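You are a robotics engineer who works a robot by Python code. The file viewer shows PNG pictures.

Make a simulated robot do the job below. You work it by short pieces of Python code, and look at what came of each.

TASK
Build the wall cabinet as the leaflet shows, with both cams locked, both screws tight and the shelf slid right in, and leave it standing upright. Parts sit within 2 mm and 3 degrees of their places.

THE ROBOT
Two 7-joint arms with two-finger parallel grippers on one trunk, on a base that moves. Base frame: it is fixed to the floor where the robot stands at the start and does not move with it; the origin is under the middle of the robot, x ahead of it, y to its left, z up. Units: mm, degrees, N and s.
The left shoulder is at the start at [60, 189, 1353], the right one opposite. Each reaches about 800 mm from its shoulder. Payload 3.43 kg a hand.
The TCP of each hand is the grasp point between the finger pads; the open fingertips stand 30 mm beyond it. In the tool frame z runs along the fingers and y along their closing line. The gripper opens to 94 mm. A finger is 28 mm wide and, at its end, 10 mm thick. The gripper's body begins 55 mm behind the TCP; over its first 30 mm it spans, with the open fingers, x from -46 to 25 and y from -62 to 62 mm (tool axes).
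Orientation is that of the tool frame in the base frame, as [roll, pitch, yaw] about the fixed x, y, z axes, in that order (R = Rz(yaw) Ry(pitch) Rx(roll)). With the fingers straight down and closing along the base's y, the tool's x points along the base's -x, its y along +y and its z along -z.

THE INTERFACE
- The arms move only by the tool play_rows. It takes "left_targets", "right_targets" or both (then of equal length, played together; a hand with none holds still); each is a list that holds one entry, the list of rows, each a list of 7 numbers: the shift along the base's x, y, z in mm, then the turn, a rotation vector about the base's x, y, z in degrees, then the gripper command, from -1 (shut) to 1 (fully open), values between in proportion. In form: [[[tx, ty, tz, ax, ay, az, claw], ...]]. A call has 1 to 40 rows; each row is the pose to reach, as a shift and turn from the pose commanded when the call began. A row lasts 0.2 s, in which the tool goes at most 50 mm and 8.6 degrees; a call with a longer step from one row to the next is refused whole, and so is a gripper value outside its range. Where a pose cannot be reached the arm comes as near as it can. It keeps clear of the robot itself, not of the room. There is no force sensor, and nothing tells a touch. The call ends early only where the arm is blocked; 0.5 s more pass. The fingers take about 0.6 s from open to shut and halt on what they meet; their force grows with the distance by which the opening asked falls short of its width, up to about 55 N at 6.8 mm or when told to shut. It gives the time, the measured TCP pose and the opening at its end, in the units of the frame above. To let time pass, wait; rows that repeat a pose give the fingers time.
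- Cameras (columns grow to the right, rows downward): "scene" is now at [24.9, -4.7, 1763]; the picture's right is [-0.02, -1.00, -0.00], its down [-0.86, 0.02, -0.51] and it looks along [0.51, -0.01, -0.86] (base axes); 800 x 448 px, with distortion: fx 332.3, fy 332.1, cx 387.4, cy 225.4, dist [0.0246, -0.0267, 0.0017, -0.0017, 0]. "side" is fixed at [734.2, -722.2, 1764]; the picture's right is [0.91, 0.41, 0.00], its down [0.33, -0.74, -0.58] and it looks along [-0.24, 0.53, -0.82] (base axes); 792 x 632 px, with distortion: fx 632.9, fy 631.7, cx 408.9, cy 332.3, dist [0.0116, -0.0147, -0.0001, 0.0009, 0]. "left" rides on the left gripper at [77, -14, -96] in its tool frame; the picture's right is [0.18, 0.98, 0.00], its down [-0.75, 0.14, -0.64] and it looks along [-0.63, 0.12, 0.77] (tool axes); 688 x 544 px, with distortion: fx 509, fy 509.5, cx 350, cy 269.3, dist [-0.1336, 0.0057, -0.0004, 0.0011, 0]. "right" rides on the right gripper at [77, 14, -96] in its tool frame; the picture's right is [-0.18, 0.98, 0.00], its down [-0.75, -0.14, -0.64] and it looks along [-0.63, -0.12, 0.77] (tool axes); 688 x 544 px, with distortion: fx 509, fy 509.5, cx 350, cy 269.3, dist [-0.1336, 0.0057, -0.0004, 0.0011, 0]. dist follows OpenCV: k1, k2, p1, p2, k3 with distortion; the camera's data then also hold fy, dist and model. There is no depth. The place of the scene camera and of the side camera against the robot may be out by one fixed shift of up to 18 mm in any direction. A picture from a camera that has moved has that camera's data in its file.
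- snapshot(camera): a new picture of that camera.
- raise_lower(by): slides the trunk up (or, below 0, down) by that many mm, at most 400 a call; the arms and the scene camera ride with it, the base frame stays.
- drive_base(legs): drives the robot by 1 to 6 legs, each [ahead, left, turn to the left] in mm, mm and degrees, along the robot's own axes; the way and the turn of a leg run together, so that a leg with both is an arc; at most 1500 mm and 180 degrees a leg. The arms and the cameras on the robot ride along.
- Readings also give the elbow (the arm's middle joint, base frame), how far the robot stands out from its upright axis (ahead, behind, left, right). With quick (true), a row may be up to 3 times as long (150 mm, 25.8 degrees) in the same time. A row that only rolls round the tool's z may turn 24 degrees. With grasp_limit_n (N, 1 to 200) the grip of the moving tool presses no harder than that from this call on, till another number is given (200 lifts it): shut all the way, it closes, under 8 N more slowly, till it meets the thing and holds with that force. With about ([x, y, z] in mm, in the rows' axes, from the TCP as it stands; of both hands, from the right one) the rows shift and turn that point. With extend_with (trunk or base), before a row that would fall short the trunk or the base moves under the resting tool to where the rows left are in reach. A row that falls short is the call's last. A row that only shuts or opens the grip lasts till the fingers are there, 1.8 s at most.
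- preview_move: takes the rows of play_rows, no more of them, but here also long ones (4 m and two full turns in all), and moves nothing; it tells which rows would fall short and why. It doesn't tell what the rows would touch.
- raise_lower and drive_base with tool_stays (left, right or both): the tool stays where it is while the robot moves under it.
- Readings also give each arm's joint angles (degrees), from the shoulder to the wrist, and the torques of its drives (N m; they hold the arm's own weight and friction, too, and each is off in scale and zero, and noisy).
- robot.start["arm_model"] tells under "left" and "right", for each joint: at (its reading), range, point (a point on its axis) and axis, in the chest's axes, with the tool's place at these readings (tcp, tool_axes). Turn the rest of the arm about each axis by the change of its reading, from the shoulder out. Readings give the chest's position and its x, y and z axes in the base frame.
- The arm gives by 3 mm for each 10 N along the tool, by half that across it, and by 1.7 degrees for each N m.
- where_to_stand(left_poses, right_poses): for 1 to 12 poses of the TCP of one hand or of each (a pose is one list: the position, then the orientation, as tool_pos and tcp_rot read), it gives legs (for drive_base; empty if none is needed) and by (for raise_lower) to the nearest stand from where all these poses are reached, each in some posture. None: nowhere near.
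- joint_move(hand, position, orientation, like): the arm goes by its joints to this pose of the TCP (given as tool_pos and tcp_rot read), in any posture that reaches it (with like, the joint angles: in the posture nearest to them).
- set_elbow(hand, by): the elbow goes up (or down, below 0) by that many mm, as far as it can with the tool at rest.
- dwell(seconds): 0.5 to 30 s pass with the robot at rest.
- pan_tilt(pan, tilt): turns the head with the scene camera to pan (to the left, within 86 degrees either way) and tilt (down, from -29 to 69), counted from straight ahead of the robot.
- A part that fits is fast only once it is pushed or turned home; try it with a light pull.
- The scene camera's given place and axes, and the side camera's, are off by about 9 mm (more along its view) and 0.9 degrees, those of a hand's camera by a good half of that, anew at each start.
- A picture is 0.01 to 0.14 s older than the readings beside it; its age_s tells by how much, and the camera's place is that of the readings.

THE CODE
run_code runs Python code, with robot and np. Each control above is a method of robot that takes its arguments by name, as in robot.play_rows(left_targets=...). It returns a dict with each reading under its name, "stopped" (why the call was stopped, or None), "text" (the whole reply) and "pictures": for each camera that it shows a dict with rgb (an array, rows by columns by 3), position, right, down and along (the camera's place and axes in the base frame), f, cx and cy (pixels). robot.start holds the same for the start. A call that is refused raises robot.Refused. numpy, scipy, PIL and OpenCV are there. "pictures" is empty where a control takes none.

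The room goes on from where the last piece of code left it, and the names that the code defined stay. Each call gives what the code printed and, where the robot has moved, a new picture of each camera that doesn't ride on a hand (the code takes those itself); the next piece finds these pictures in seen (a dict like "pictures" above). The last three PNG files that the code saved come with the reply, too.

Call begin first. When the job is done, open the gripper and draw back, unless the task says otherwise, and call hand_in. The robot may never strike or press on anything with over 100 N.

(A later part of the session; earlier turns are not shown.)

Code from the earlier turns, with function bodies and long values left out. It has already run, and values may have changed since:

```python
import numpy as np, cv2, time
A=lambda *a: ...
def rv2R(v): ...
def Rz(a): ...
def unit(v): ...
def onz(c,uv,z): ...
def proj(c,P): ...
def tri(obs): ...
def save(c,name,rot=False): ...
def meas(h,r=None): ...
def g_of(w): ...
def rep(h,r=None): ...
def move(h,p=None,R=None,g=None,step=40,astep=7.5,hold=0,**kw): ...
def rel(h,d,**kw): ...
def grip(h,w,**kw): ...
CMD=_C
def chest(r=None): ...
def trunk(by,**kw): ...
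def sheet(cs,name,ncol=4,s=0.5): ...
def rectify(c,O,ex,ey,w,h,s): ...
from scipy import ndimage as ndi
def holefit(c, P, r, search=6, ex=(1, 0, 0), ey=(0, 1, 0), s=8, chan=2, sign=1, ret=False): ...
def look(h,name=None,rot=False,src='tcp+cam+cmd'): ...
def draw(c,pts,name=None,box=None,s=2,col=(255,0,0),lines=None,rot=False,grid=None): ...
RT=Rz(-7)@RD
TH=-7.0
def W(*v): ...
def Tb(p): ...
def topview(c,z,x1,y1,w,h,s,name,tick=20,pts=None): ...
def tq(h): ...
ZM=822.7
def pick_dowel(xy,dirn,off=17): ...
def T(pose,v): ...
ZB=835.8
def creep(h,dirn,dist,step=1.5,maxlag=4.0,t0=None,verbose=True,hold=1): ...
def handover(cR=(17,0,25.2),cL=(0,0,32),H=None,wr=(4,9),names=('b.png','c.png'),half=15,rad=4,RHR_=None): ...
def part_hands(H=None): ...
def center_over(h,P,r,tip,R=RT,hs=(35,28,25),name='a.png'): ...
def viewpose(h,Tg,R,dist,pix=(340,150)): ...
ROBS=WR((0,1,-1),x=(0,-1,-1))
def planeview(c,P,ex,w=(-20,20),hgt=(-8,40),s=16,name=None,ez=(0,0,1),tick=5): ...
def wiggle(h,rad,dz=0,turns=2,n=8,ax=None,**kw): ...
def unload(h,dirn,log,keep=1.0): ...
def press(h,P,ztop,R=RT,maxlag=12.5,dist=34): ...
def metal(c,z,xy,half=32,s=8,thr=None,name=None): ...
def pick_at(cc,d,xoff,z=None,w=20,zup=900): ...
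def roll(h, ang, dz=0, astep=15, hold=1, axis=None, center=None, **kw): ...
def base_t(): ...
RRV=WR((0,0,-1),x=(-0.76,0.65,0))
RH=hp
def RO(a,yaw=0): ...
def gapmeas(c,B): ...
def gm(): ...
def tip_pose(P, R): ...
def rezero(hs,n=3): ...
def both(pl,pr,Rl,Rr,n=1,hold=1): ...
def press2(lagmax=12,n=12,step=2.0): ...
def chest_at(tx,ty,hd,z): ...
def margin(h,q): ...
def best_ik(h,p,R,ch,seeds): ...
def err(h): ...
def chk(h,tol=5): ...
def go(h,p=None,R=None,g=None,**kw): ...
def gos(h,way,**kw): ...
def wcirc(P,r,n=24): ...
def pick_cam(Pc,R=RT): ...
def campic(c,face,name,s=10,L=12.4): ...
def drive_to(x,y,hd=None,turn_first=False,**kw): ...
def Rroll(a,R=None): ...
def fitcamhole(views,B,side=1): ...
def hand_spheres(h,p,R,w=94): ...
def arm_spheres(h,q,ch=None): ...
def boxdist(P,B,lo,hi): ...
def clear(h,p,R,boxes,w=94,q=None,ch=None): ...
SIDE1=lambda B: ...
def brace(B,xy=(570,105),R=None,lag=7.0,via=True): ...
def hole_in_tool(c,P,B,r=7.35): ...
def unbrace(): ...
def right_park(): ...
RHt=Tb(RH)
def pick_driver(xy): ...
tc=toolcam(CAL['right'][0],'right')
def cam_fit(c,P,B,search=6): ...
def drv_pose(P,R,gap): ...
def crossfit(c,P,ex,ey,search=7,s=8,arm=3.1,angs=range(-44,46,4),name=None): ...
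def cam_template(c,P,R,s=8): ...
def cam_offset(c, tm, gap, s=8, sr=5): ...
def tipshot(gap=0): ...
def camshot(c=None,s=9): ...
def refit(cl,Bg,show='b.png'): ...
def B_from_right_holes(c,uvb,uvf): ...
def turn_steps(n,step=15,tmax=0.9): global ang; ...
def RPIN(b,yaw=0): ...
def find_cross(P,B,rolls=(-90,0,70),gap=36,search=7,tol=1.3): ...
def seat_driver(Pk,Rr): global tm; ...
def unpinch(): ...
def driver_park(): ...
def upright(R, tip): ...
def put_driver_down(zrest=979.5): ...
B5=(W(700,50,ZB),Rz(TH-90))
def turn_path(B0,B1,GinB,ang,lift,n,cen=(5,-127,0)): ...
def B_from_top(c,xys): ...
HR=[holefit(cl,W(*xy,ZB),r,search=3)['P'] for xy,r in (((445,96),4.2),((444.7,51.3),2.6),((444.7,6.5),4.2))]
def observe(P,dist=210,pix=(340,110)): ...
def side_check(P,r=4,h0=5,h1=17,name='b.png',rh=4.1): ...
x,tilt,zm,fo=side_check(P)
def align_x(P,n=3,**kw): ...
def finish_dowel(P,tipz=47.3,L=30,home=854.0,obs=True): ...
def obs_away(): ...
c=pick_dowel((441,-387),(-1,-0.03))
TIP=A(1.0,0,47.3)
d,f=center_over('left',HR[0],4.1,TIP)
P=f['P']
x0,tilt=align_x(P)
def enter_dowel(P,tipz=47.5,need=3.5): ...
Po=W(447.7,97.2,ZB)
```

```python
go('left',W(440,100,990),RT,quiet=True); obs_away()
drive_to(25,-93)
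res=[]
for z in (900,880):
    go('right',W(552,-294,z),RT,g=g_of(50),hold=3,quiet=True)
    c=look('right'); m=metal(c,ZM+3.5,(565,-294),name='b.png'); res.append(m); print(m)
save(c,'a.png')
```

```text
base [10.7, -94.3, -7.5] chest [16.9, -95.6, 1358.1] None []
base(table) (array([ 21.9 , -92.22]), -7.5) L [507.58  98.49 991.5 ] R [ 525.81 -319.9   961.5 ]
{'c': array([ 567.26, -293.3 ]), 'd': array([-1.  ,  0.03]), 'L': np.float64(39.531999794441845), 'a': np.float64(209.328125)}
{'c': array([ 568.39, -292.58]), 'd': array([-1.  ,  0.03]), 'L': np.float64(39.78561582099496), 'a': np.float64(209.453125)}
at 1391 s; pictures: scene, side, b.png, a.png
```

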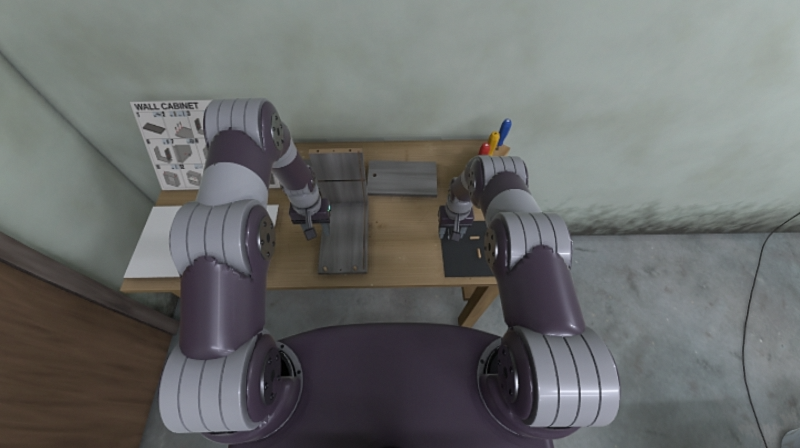

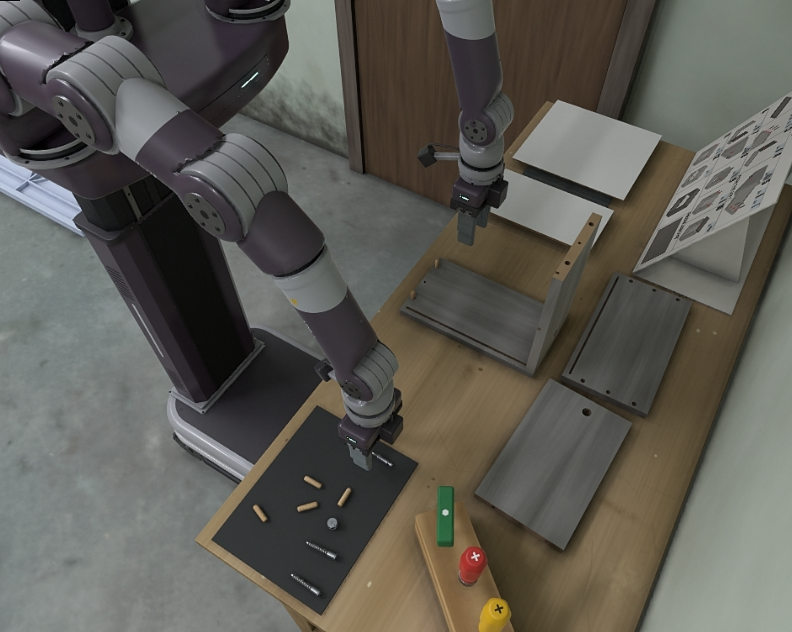

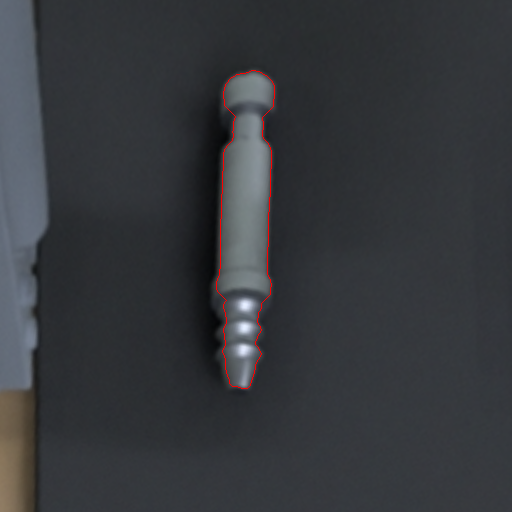

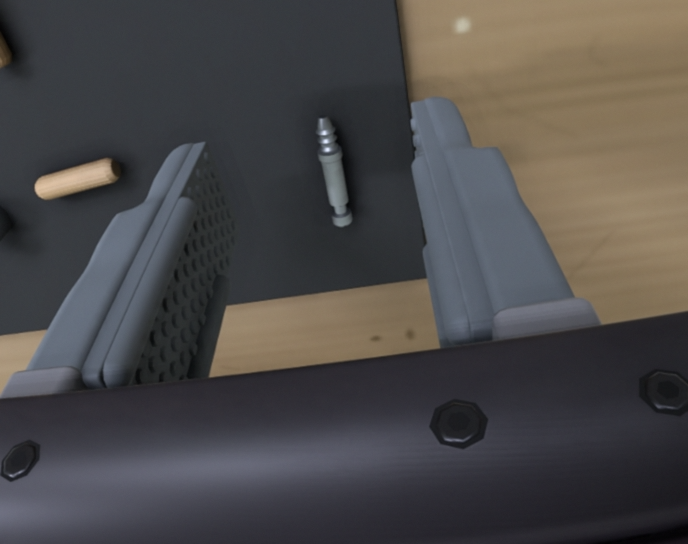

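```python
cc=np.mean([m['c'] for m in res],0); dd=np.mean([m['d'] for m in res],0)
c=pick_at(cc,dd,-13.5); save(c,'a.png')
go('right',W(520,-300,960),RT,quiet=True)
drive_to(-35,-93)
cl,cr=handover(cR=(-13.5,0,25.6),cL=(0,0,34.5),RHR_=ROBS,wr=(2.5,8),half=19.5,rad=3)
```

```text
right pos [ 514.7 -358.1  853.5] rpy [-179.9    0.3  171.2] w 20.2 | dpos [ 0.15 -0.22  0.  ] drot [-0.14 -0.28  0.05] | J [ 1. 95.  7. 50. -0. 28.  1.] t 1392.9 
right pos [ 514.8 -358.1  853.5] rpy [-179.8    0.1  171.2] w 5.2 | dpos [ 0.25 -0.22  0.  ] drot [-0.21 -0.07  0.05] | J [ 1. 95.  7. 50. -0. 29.  1.] t 1393.7 
base [-42.2, -88.1, -7.4] chest [-41.5, -90.5, 1358.3] None []
base(table) (array([-30.95, -92.56]), -7.4) L [451.7   98.99 989.5 ] R [ 461.3  -300.02  958.7 ]
left pos [ 465.  -141.7  950.7] rpy [-135.2   -0.2  173.4] w 23.8 | dpos [-0.99  1.76  1.3 ] drot [0.22 0.17 0.4 ] | J [ -4.  82.  12.  64.  73.  47. -59.] t 1409.1 
right pos [ 460.5 -196.2  933.1] rpy [-179.8   45.2  -96.9] w 5.2 | dpos [ 0.85 -1.08 -0.46] drot [ 0.18 -0.16 -0.04] | J [  -0.   82.   22.   51.   67.   50. -147.] t 1409.1 
left pos [ 465.2 -141.8  950.8] rpy [-135.2   -0.4  173.3] w 4.3 | dpos [-0.79  1.66  1.4 ] drot [0.25 0.37 0.3 ] | J [ -4.  82.  12.  63.  73.  48. -59.] t 1409.9 
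left pos [ 465.7 -134.4  958.3] rpy [-135.3   -0.4  173.3] w 4.3 | dpos [-1.32  0.64  0.42] drot [0.35 0.36 0.3 ] | J [ -3.  80.  12.  65.  72.  48. -59.] t 1411.6
at 1412 s; pictures: scene, side, a.png, b.png, c.png
```

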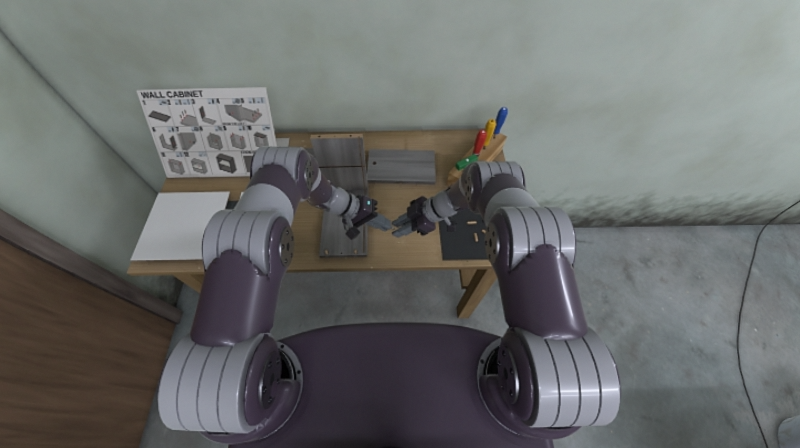

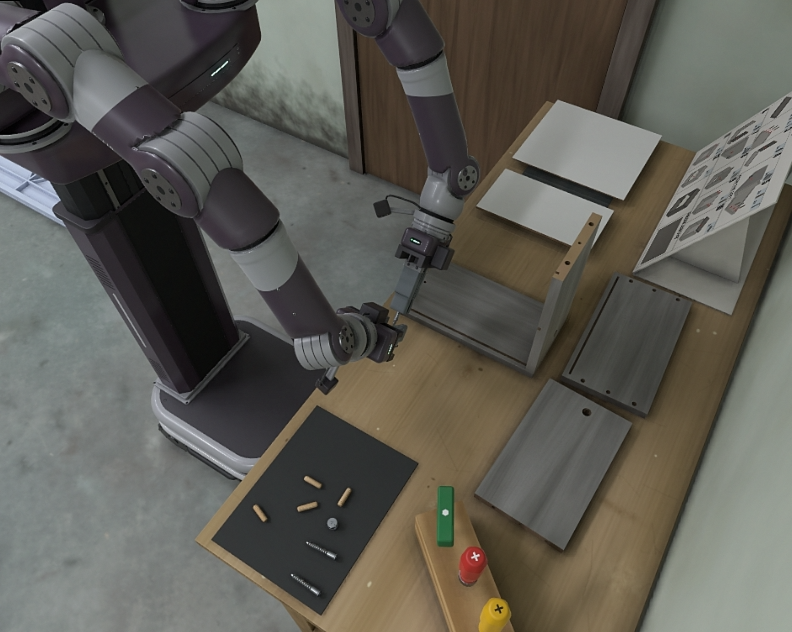

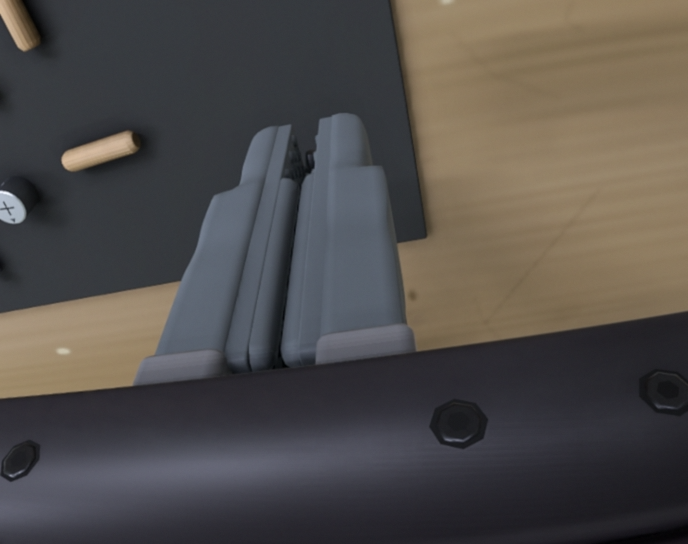

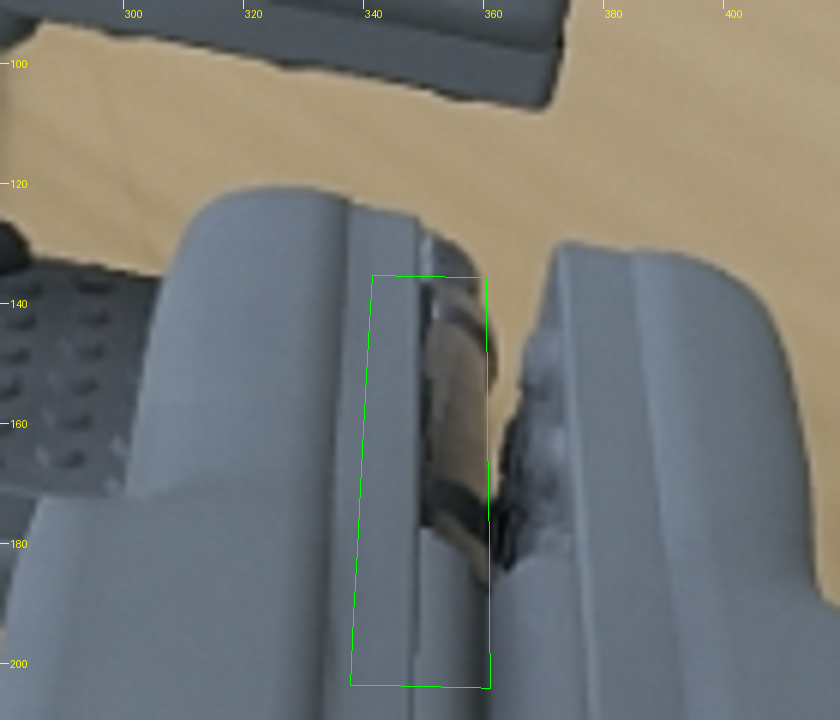

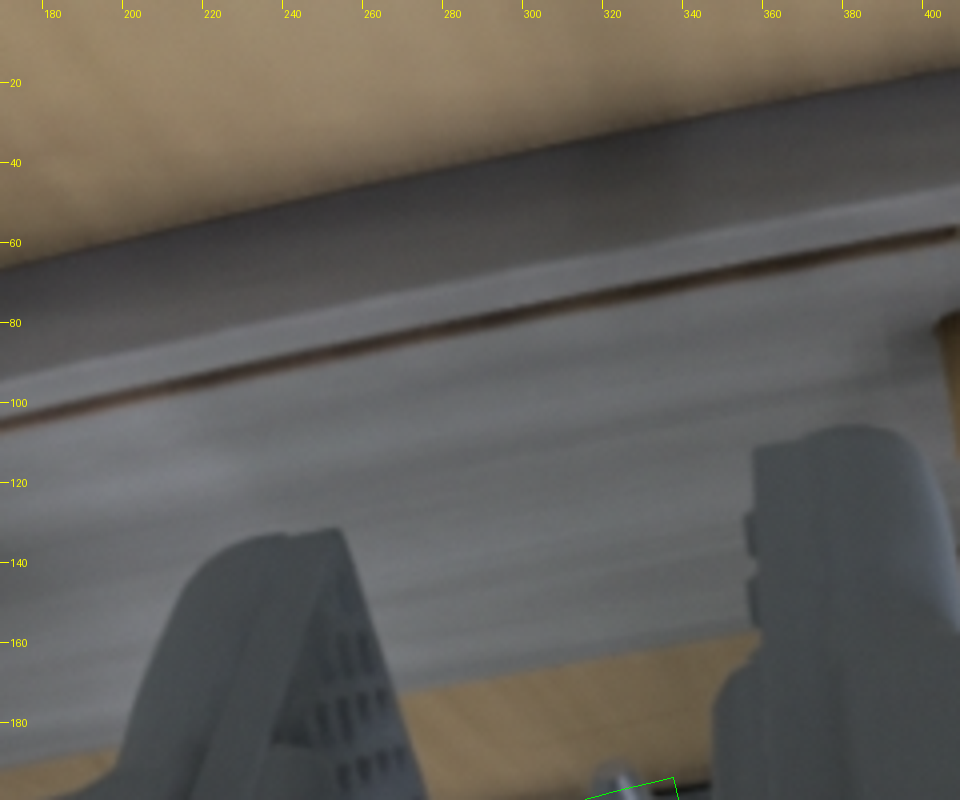

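```python
part_hands()
TIP=A(0.8,0,54)
d,f=center_over('left',HR[1],2.6,TIP,hs=(38,30,28)); P=f['P']
move('left',CMD['left'][0]+A(d[0],d[1],d[2]+4),step=8,hold=4)
observe(P,dist=215,pix=(300,60))
c=look('right'); fo=holefit(c,P,2.6,search=3); print(Tb(fo['P'])); planeview(c,fo['P'],W(1,0,0),(-20,20),(-8,32),16,'b.png');
```

```text
hole [447.8   -3.43 835.8 ] r 2.51 rms 0.05 tip [446.68  -3.14 873.92] d [  1.12  -0.29 -38.12]
hole [447.52  -2.98 835.8 ] r 2.51 rms 0.06 tip [447.76  -2.64 865.56] d [ -0.23  -0.34 -29.76]
hole [447.43  -3.66 835.8 ] r 2.48 rms 0.04 tip [448.    -3.76 863.48] d [ -0.57   0.1  -27.68]
left pos [448.2  -3.4 894.2] rpy [-179.9    0.1  173.2] w 4.3 | dpos [-0.39  0.33 -0.04] drot [-0.11 -0.09  0.2 ] | J [-5. 81.  9. 76.  0. 14.  6.] t 1424.6 
[445.27  51.83 835.8 ]
at 1430 s; pictures: scene, side, a.png, b.png
```

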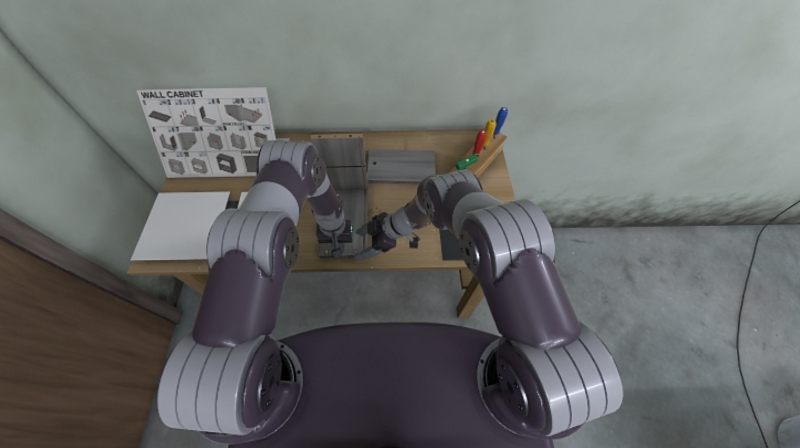

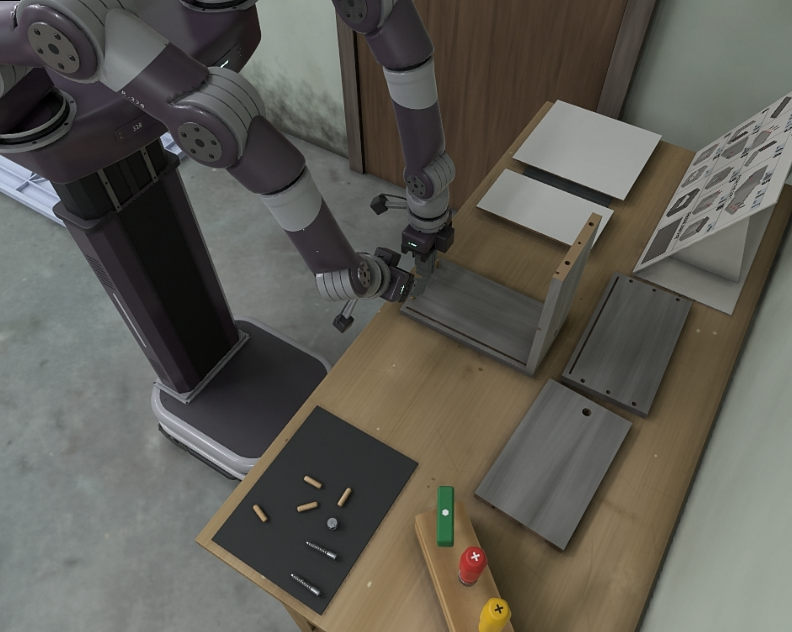

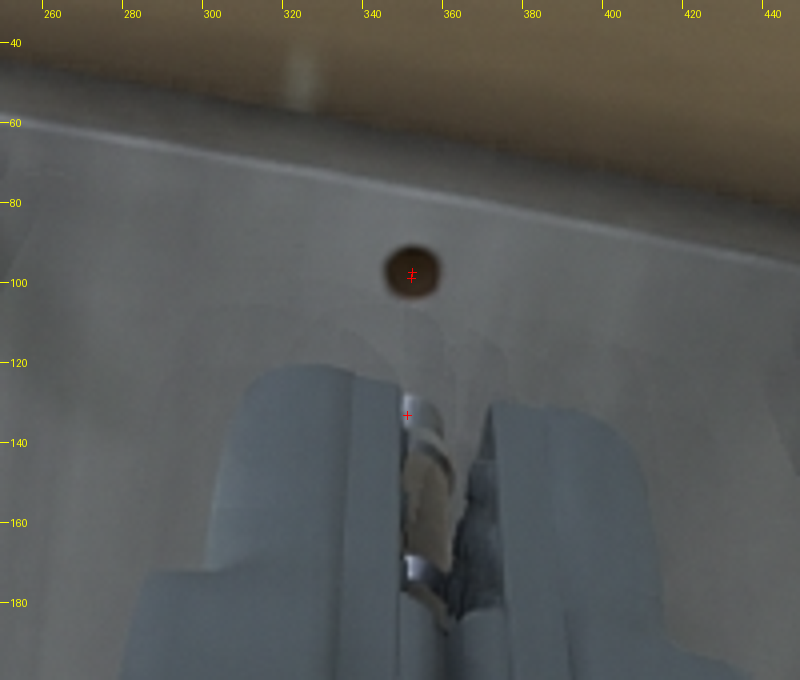

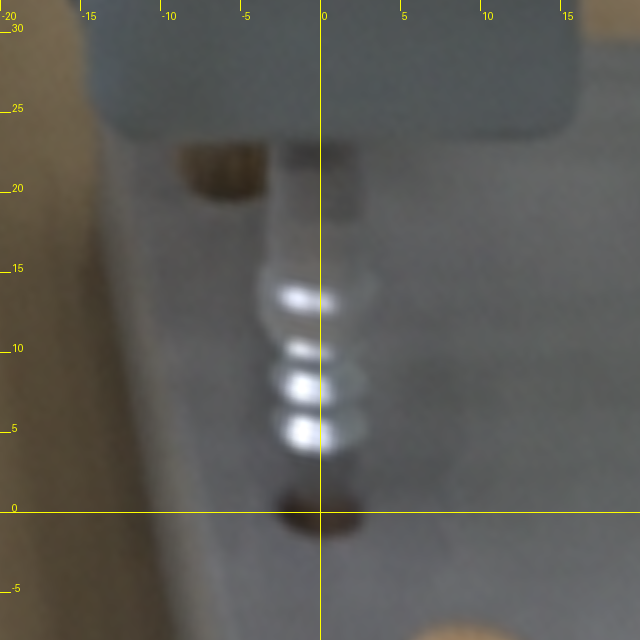

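```python
rel('left',W(0.2,0,0),quiet=True)
log=creep('left',(0,0,-1),12,step=1.2,maxlag=3.2)
def boltview(): 
    c=look('right'); return planeview(c,fo['P'],W(1,0,0),(-14,14),(-8,42),12)
vs=[boltview()]
cen=T(CMD['left'],(0.8,0,56))
for i in range(3):
    roll('left',47,dz=0.4,astep=8,center=T(CMD['left'],(0.8,0,56))); print('t7',tq('left')[6]); vs.append(boltview())
sheet(vs,'b.png',4,1.0)
```

```text
1.2 lag 0.4 e [-0.89  1.9   0.41] F [ 0.  0. -1.] p [447.9  -1.9 893. ] w 4.3
2.4 lag -0.6 e [-1.29  1.6  -0.62] F [ 1. -0. -2.] p [447.3  -2.2 890.9] w 4.3
3.6 lag -0.4 e [-1.36  2.44 -0.37] F [-1.  1.  4.] p [448.1  -0.8 890.8] w 4.3
4.8 lag 0.4 e [-1.33  2.07  0.36] F [-1.  0.  3.] p [448.3  -1.5 890.4] w 4.3
6.0 lag 1.4 e [-0.75  1.66  1.38] F [-2.  0. 10.] p [448.2  -1.6 890.1] w 4.3
7.2 lag 2.6 e [-0.75  1.56  2.59] F [-2.  2. 14.] p [448.2  -1.7 890.1] w 4.3
8.4 lag 3.7 e [-0.76  1.59  3.68] F [-2.  2. 17.] p [448.2  -1.7 890. ] w 4.3
left pos [448.9  -2.8 889.5] rpy [179.9   0.3 126.4] w 4.4 | dpos [0.43 1.51 4.06] drot [-0.18 -0.26  0.4 ] | J [ -5.  80.  10.  75.   0.  14. -41.] t 1435.6 
t7 -0.2
left pos [446.1  -3.7 887.7] rpy [180.    0.2  79.3] w 4.4 | dpos [-1.74  0.75  2.66] drot [-0.2   0.04  0.3 ] | J [ -5.  80.  11.  74.   0.  14. -89.] t 1437.2 
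t7 -0.12
left pos [446.   -3.5 887.2] rpy [179.9  -0.1  32.7] w 4.4 | dpos [-1.32  0.59  2.56] drot [-0.03 -0.14  0.7 ] | J [  -6.   80.   12.   74.   -0.   14. -134.] t 1438.7 
t7 -0.17
at 1439 s; pictures: scene, side, b.png
```

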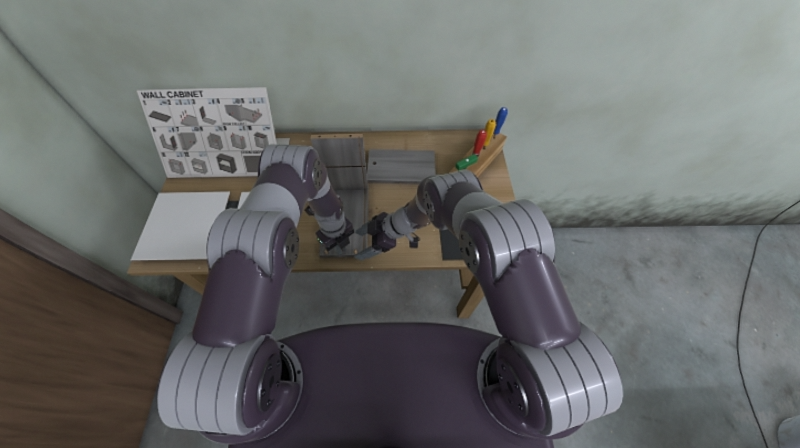

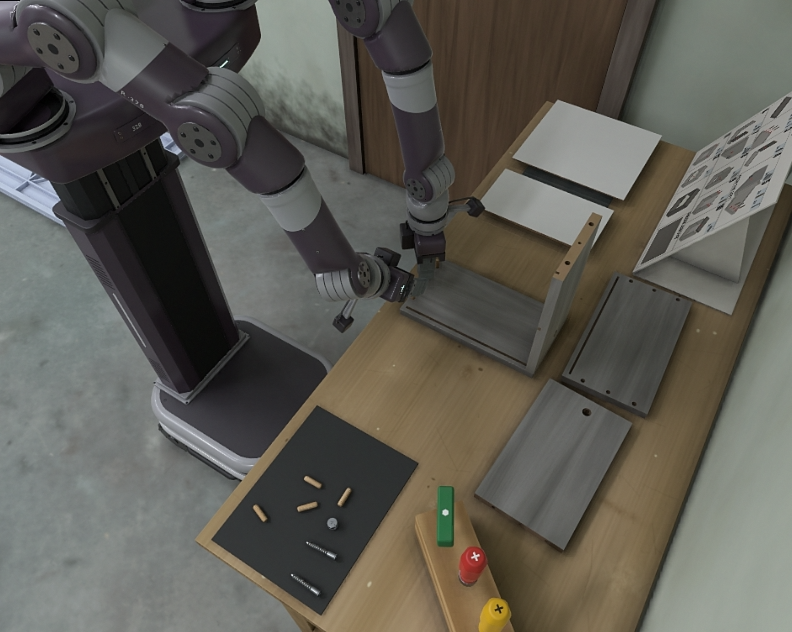

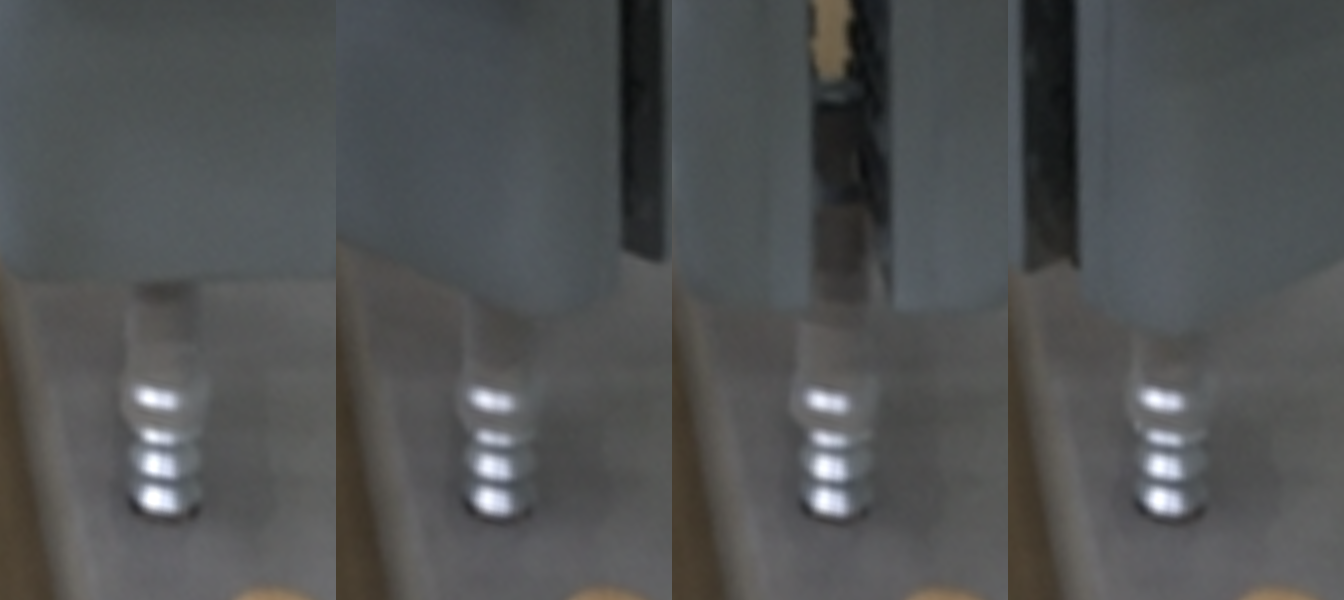

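```python
rel('left',(0,0,2.2),hold=1,quiet=True); v0=boltview()
grip('left',30,quiet=True); v1=boltview()
rel('left',(0,0,45),step=10,hold=2,quiet=True); v2=boltview()
go('left',CMD['left'][0]+A(0,0,15),RT,g=g_of(50),hold=4,quiet=True)
sheet([v0,v1,v2],'b.png',3,1.0)
cl=look('left'); Hd=fo['P']+A(0,0,35.5); u,v=proj(cl,Hd)
draw(cl,[],'a.png',(u-40,v-70,u+40,v+25),9,lines=[[fo['P'],Hd]]);
```

```text
at 1446 s; pictures: scene, side, b.png, a.png
```

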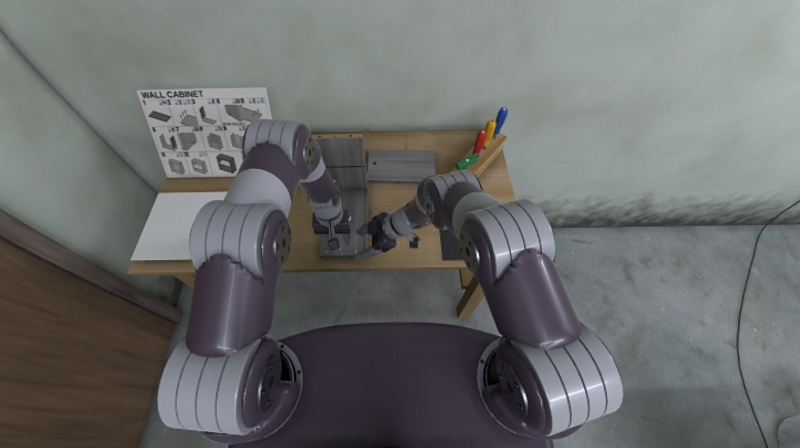

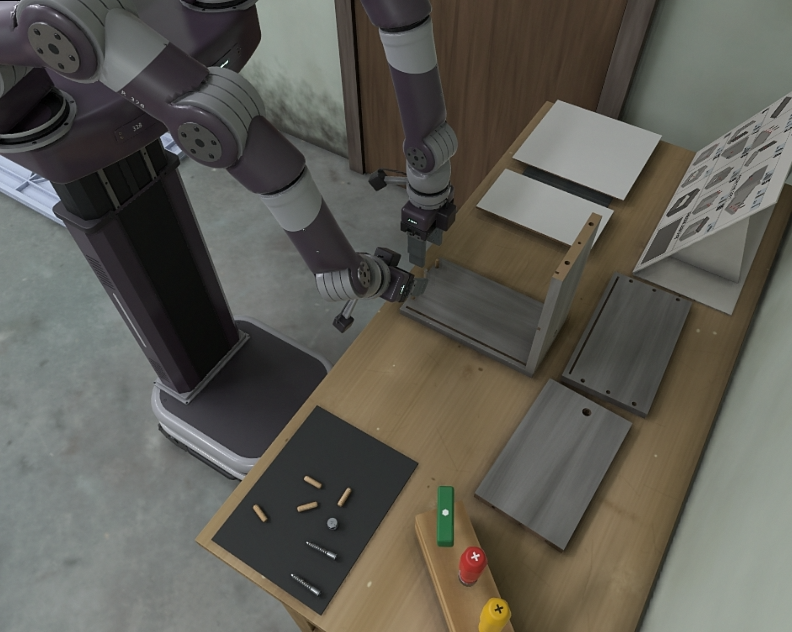

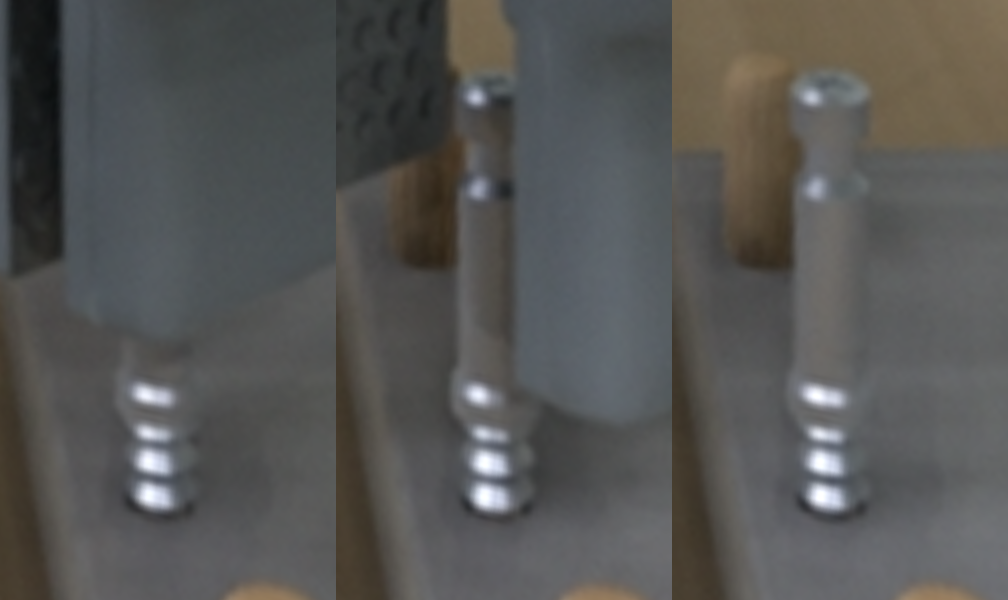

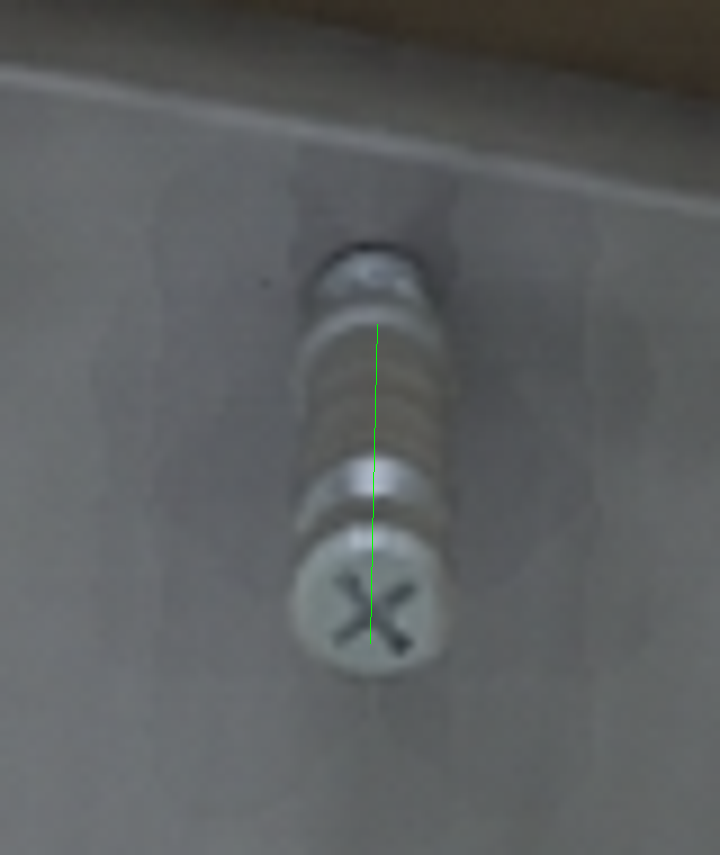

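```python
go('left',W(440,100,1000),RT,quiet=True); obs_away()
def park_for_rack():
    bt,_=base_t()
    go('left',W(bt[0]+330,bt[1]+360,1160),RT,g=1,quiet=True); go('right',W(bt[0]+440,bt[1]-210,1130),RT,g=1,quiet=True)
park_for_rack(); trunk(1372-chest()[0][2]); rep('left'); rep('right')
drive_to(265,-110)
go('right',W(RHt[0],RHt[1],1075),RRV,g=g_of(60),hold=4)
c1=look('right')
go('right',W(RHt[0]-30,RHt[1]-35,1085),RRV,hold=4); c2=look('right')
def cap_cross(c,name):
    im=rectify(c,W(RHt[0]+20,RHt[1]+20,1015),W(0,-1,0),W(-1,0,0),40,40,8).astype(float); m=(im[...,2]>120)&(im[...,0]>120)&(np.abs(im[...,0]-im[...,2])<45)
    red=ndi.binary_fill_holes((im[...,0]>im[...,1]+45)&(im[...,1]<90)); m&=red
    yy,xx=np.nonzero(m); P=W(RHt[0]+20-yy.mean()/8,RHt[1]+20-xx.mean()/8,1015); return P,len(yy)/64
Pa,na=cap_cross(c1,None); Pb,nb=cap_cross(c2,None); print(Tb(Pa),na,Tb(Pb),nb)
Pcap,res=tri([(c1,proj(c1,Pa)),(c2,proj(c2,Pb))]); print(Tb(Pcap),res)
topview(c1,1015,RHt[0]+35,RHt[1]+35,70,70,12,'b.png',tick=5,pts=[Pa]);
```

```text
chest [-41.8, -90.4, 1372.8] None []
left pos [ 327.9  231.3 1170.6] rpy [179.9  -0.2 172.9] w 94.1 | dpos [0. 0. 0.] drot [0. 0. 0.] | J [ 34.  23.  17. 119.  -0.  20. -33.] t 1456.3 
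right pos [ 368.8 -350.7 1139.7] rpy [-180.     0.   172.9] w 93.6 | dpos [0. 0. 0.] drot [0. 0. 0.] | J [  3.  33.  20. 102.   0.  26.  -3.] t 1456.3 
base [246.3, -144.1, -7.5] chest [246.5, -143.0, 1371.2] None []
base(table) (array([ 261.93, -113.02]), -7.5) L [ 589.43  250.   1169.7 ] R [ 700.91 -321.58 1138.6 ]
right pos [ 716.  -493.9 1074.9] rpy [179.8  -0.1 132.4] w 59.7 | dpos [ 1.14 -0.33 -0.1 ] drot [ 0.21 -0.08 -0.06] | J [12. 53. 15. 79.  0. 32. 27.] t 1463.5 
right pos [ 681.  -524.8 1085.9] rpy [179.8  -0.1 132.4] w 59.7 | dpos [ 0.18 -0.15  0.9 ] drot [ 0.21 -0.08 -0.06] | J [18. 49. 17. 85.  0. 29. 22.] t 1464.8 
code181:13: RuntimeWarning: Mean of empty slice.
  yy,xx=np.nonzero(m); P=W(RHt[0]+20-yy.mean()/8,RHt[1]+20-xx.mean()/8,1015); return P,len(yy)/64
numpy/_core/_methods.py:144: RuntimeWarning: invalid value encountered in scalar divide
  ret = ret.dtype.type(ret / rcount)
[ 773.31 -406.69 1015.  ] 43.34375 [nan nan nan] 0.0
[nan nan nan] [nan, nan]
at 1465 s; pictures: scene, side, b.png
```

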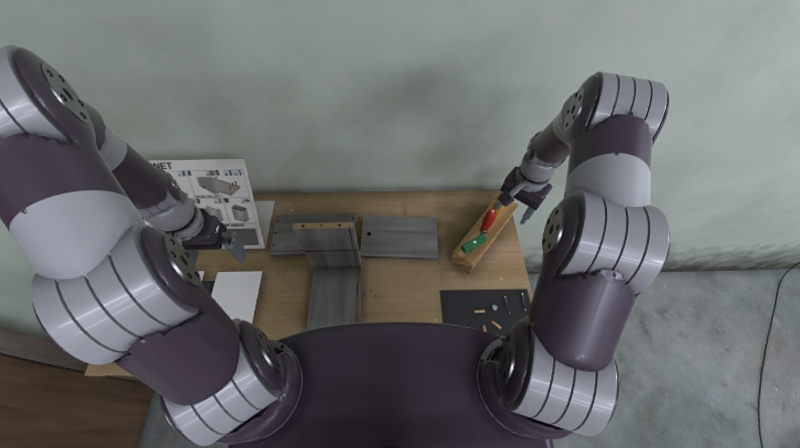

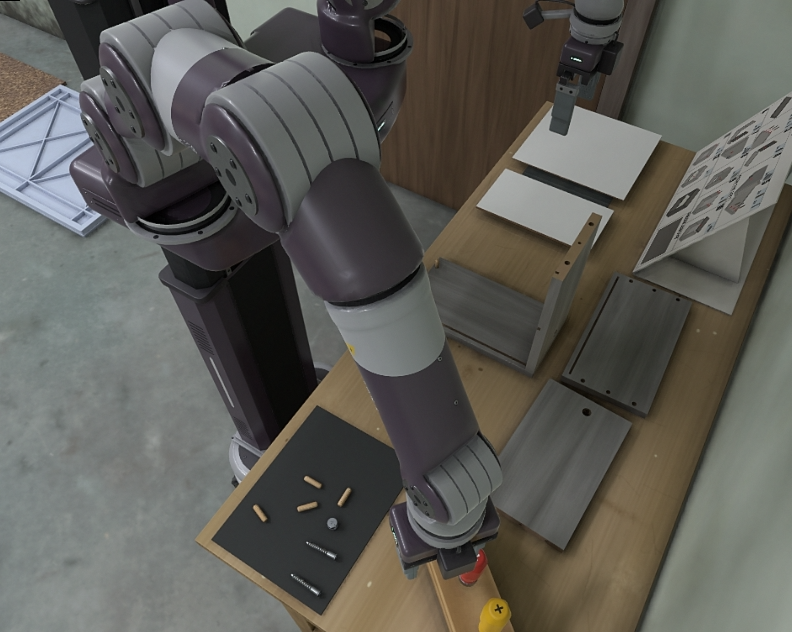

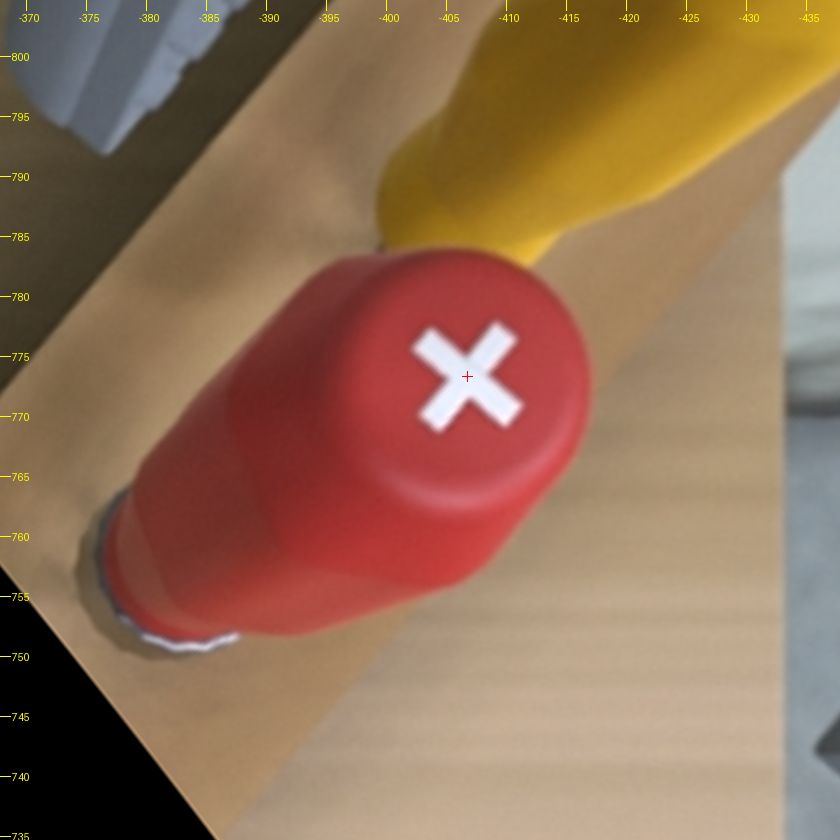

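```python
def pick_driver(Pcap):
    a=unit(Pcap-A(RH[0],RH[1],862)); R=rv2R(np.degrees(np.cross(A(0,0,1),a)))@RRV; p=Pcap-a*33
    gos('right',[(p+a*95,R,g_of(50))],quiet=True)
    move('right',p+a*58,R,step=20,quiet=True,hold=1)
    move('right',p,R,step=15,hold=3)
    grip('right',0)
    move('right',p+a*40,R,step=15,quiet=True)
    move('right',A(RH[0],RH[1],1065),RRV,step=15,quiet=True)
    move('right',A(RH[0],RH[1],1150),RRV,step=25,hold=3)
    return look('right')
c=pick_driver(Pa)
draw(c,[T(c['pose'],(0,0,156.5))],'a.png',(290,10,370,90),10,grid=10)
go('right',W(690,-320,1150),RT,quiet=True,hold=1)
drive_to(-10,0)
```

```text
right pos [ 718.1 -496.2  981.9] rpy [179.8  -2.  132.4] w 49.6 | dpos [ 0.79  0.77 -0.12] drot [-0.01  0.03 -0.06] | J [13. 69. 15. 67.  2. 30. 25.] t 1468.1 
right pos [ 717.9 -496.3  982. ] rpy [179.8  -1.9 132.4] w 26.9 | dpos [ 0.59  0.67 -0.02] drot [-0.09 -0.04 -0.06] | J [13. 69. 15. 67.  2. 30. 26.] t 1468.9 
right pos [ 717.5 -493.4 1151. ] rpy [179.9  -0.2 132.5] w 26.9 | dpos [2.64 0.17 1.  ] drot [0.22 0.06 0.04] | J [12. 44. 14. 82.  0. 40. 28.] t 1472.5 
base [-11.0, 0.4, -7.5] chest [-13.1, 1.2, 1371.7] None []
base(table) (array([-10.86,  -1.03]), -7.5) L [ 315.7   362.27 1169.  ] R [ 417.1  -207.52 1151.7 ]
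at 1478 s; pictures: scene, side, a.png
```

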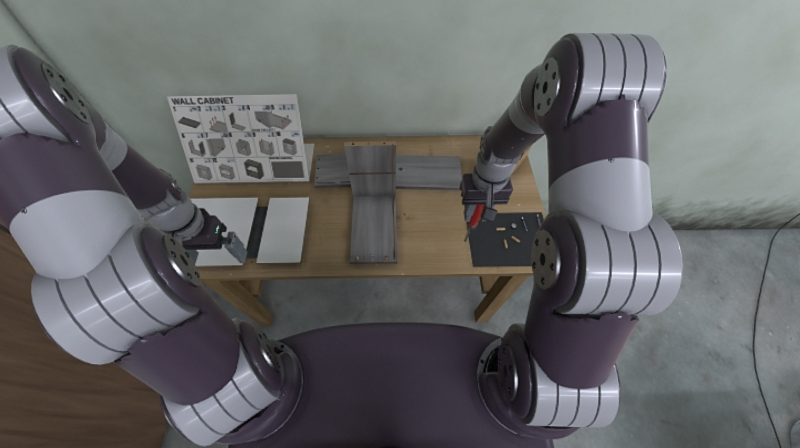

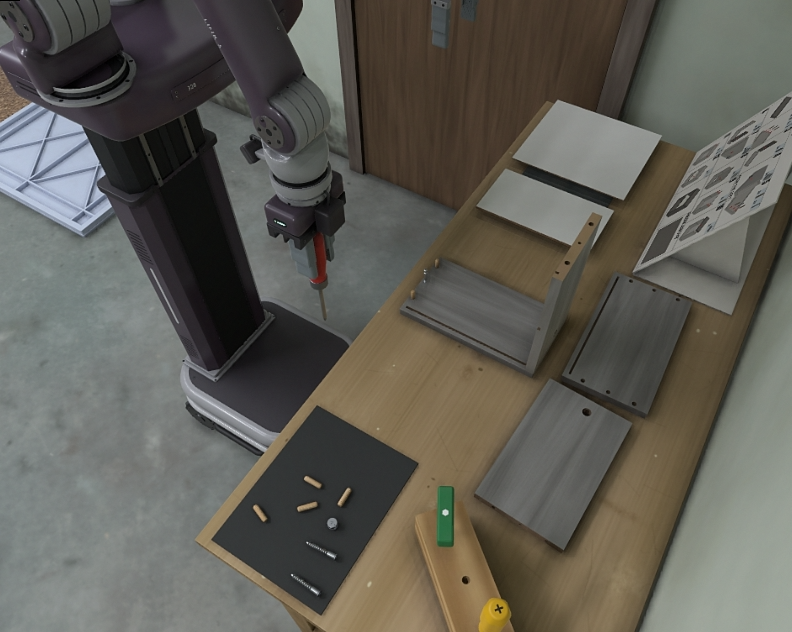

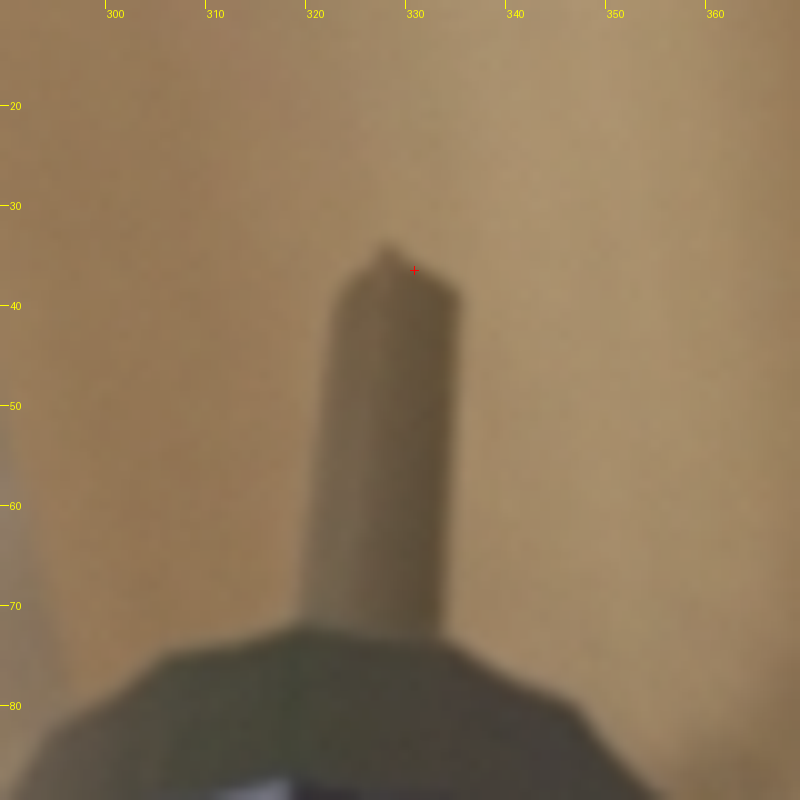

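```python
TIPD=onz(tc,(329.4,37.4),156.5); print(TIPD)
Hd=W(445.0,51.7,ZB+35)
RLO=RO(45,0); pl=viewpose('left',Hd+A(0,0,-8),RLO,200,(350,90)); print(Tb(pl),clear('left',pl,RLO,[(B5,(-70,-262,-16),(80,8,0)),((W(0,0,0),Rz(TH)),(428,285,820),(680,710,852))],70))
gos('left',[(pl+W(-40,140,90),Rz(-90)@RT,g_of(70)),(pl+W(0,60,40),RLO),(pl,RLO)],hold=2)
go('right',Hd-RT@TIPD+A(0,0,32),RT,hold=4); rezero(['right'],2)
move('right',Hd-RT@TIPD+A(0,0,32),RT,hold=4,quiet=True)
cr=look('right'); f=crossfit(cr,Hd,W(1,0,0),W(0,1,0),4,arm=2.2,angs=range(-44,46,2)); print(Tb(f['P']),f['ang'],f['score'])
draw(cr,[f['P'],T(cr['pose'],TIPD)],'a.png',(290,0,370,80),9)
cl=look('left'); planeview(cl,Hd,W(1,0,0),(-20,20),(-38,45),10,'b.png');
```

```text
[ -0.26  -0.78 156.5 ]
[445.79 116.76 927.96] [67, 67]
left pos [454.5  63.  927.8] rpy [-180.    44.8   83.1] w 69.9 | dpos [-2.19  1.44 -0.16] drot [ 0.2  -0.02  0.1 ] | J [  11.   78.   30.   58.   66.   50. -160.] t 1483.2 
right pos [ 448.1   -1.7 1058.3] rpy [-179.8   -0.2  172.9] w 26.9 | dpos [ 0.28  0.41 -1.  ] drot [-0.17  0.22 -0.1 ] | J [-32.  55.  18.  75.  -0.  32.  32.] t 1486.3 
right rezero [-0.02  0.51 -0.25] [0.1  0.8  0.65] [-0.17  0.22 -0.1 ]
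[440.75  56.82 870.8 ] 24 0.516774594783783
at 1489 s; pictures: scene, side, a.png, b.png
```

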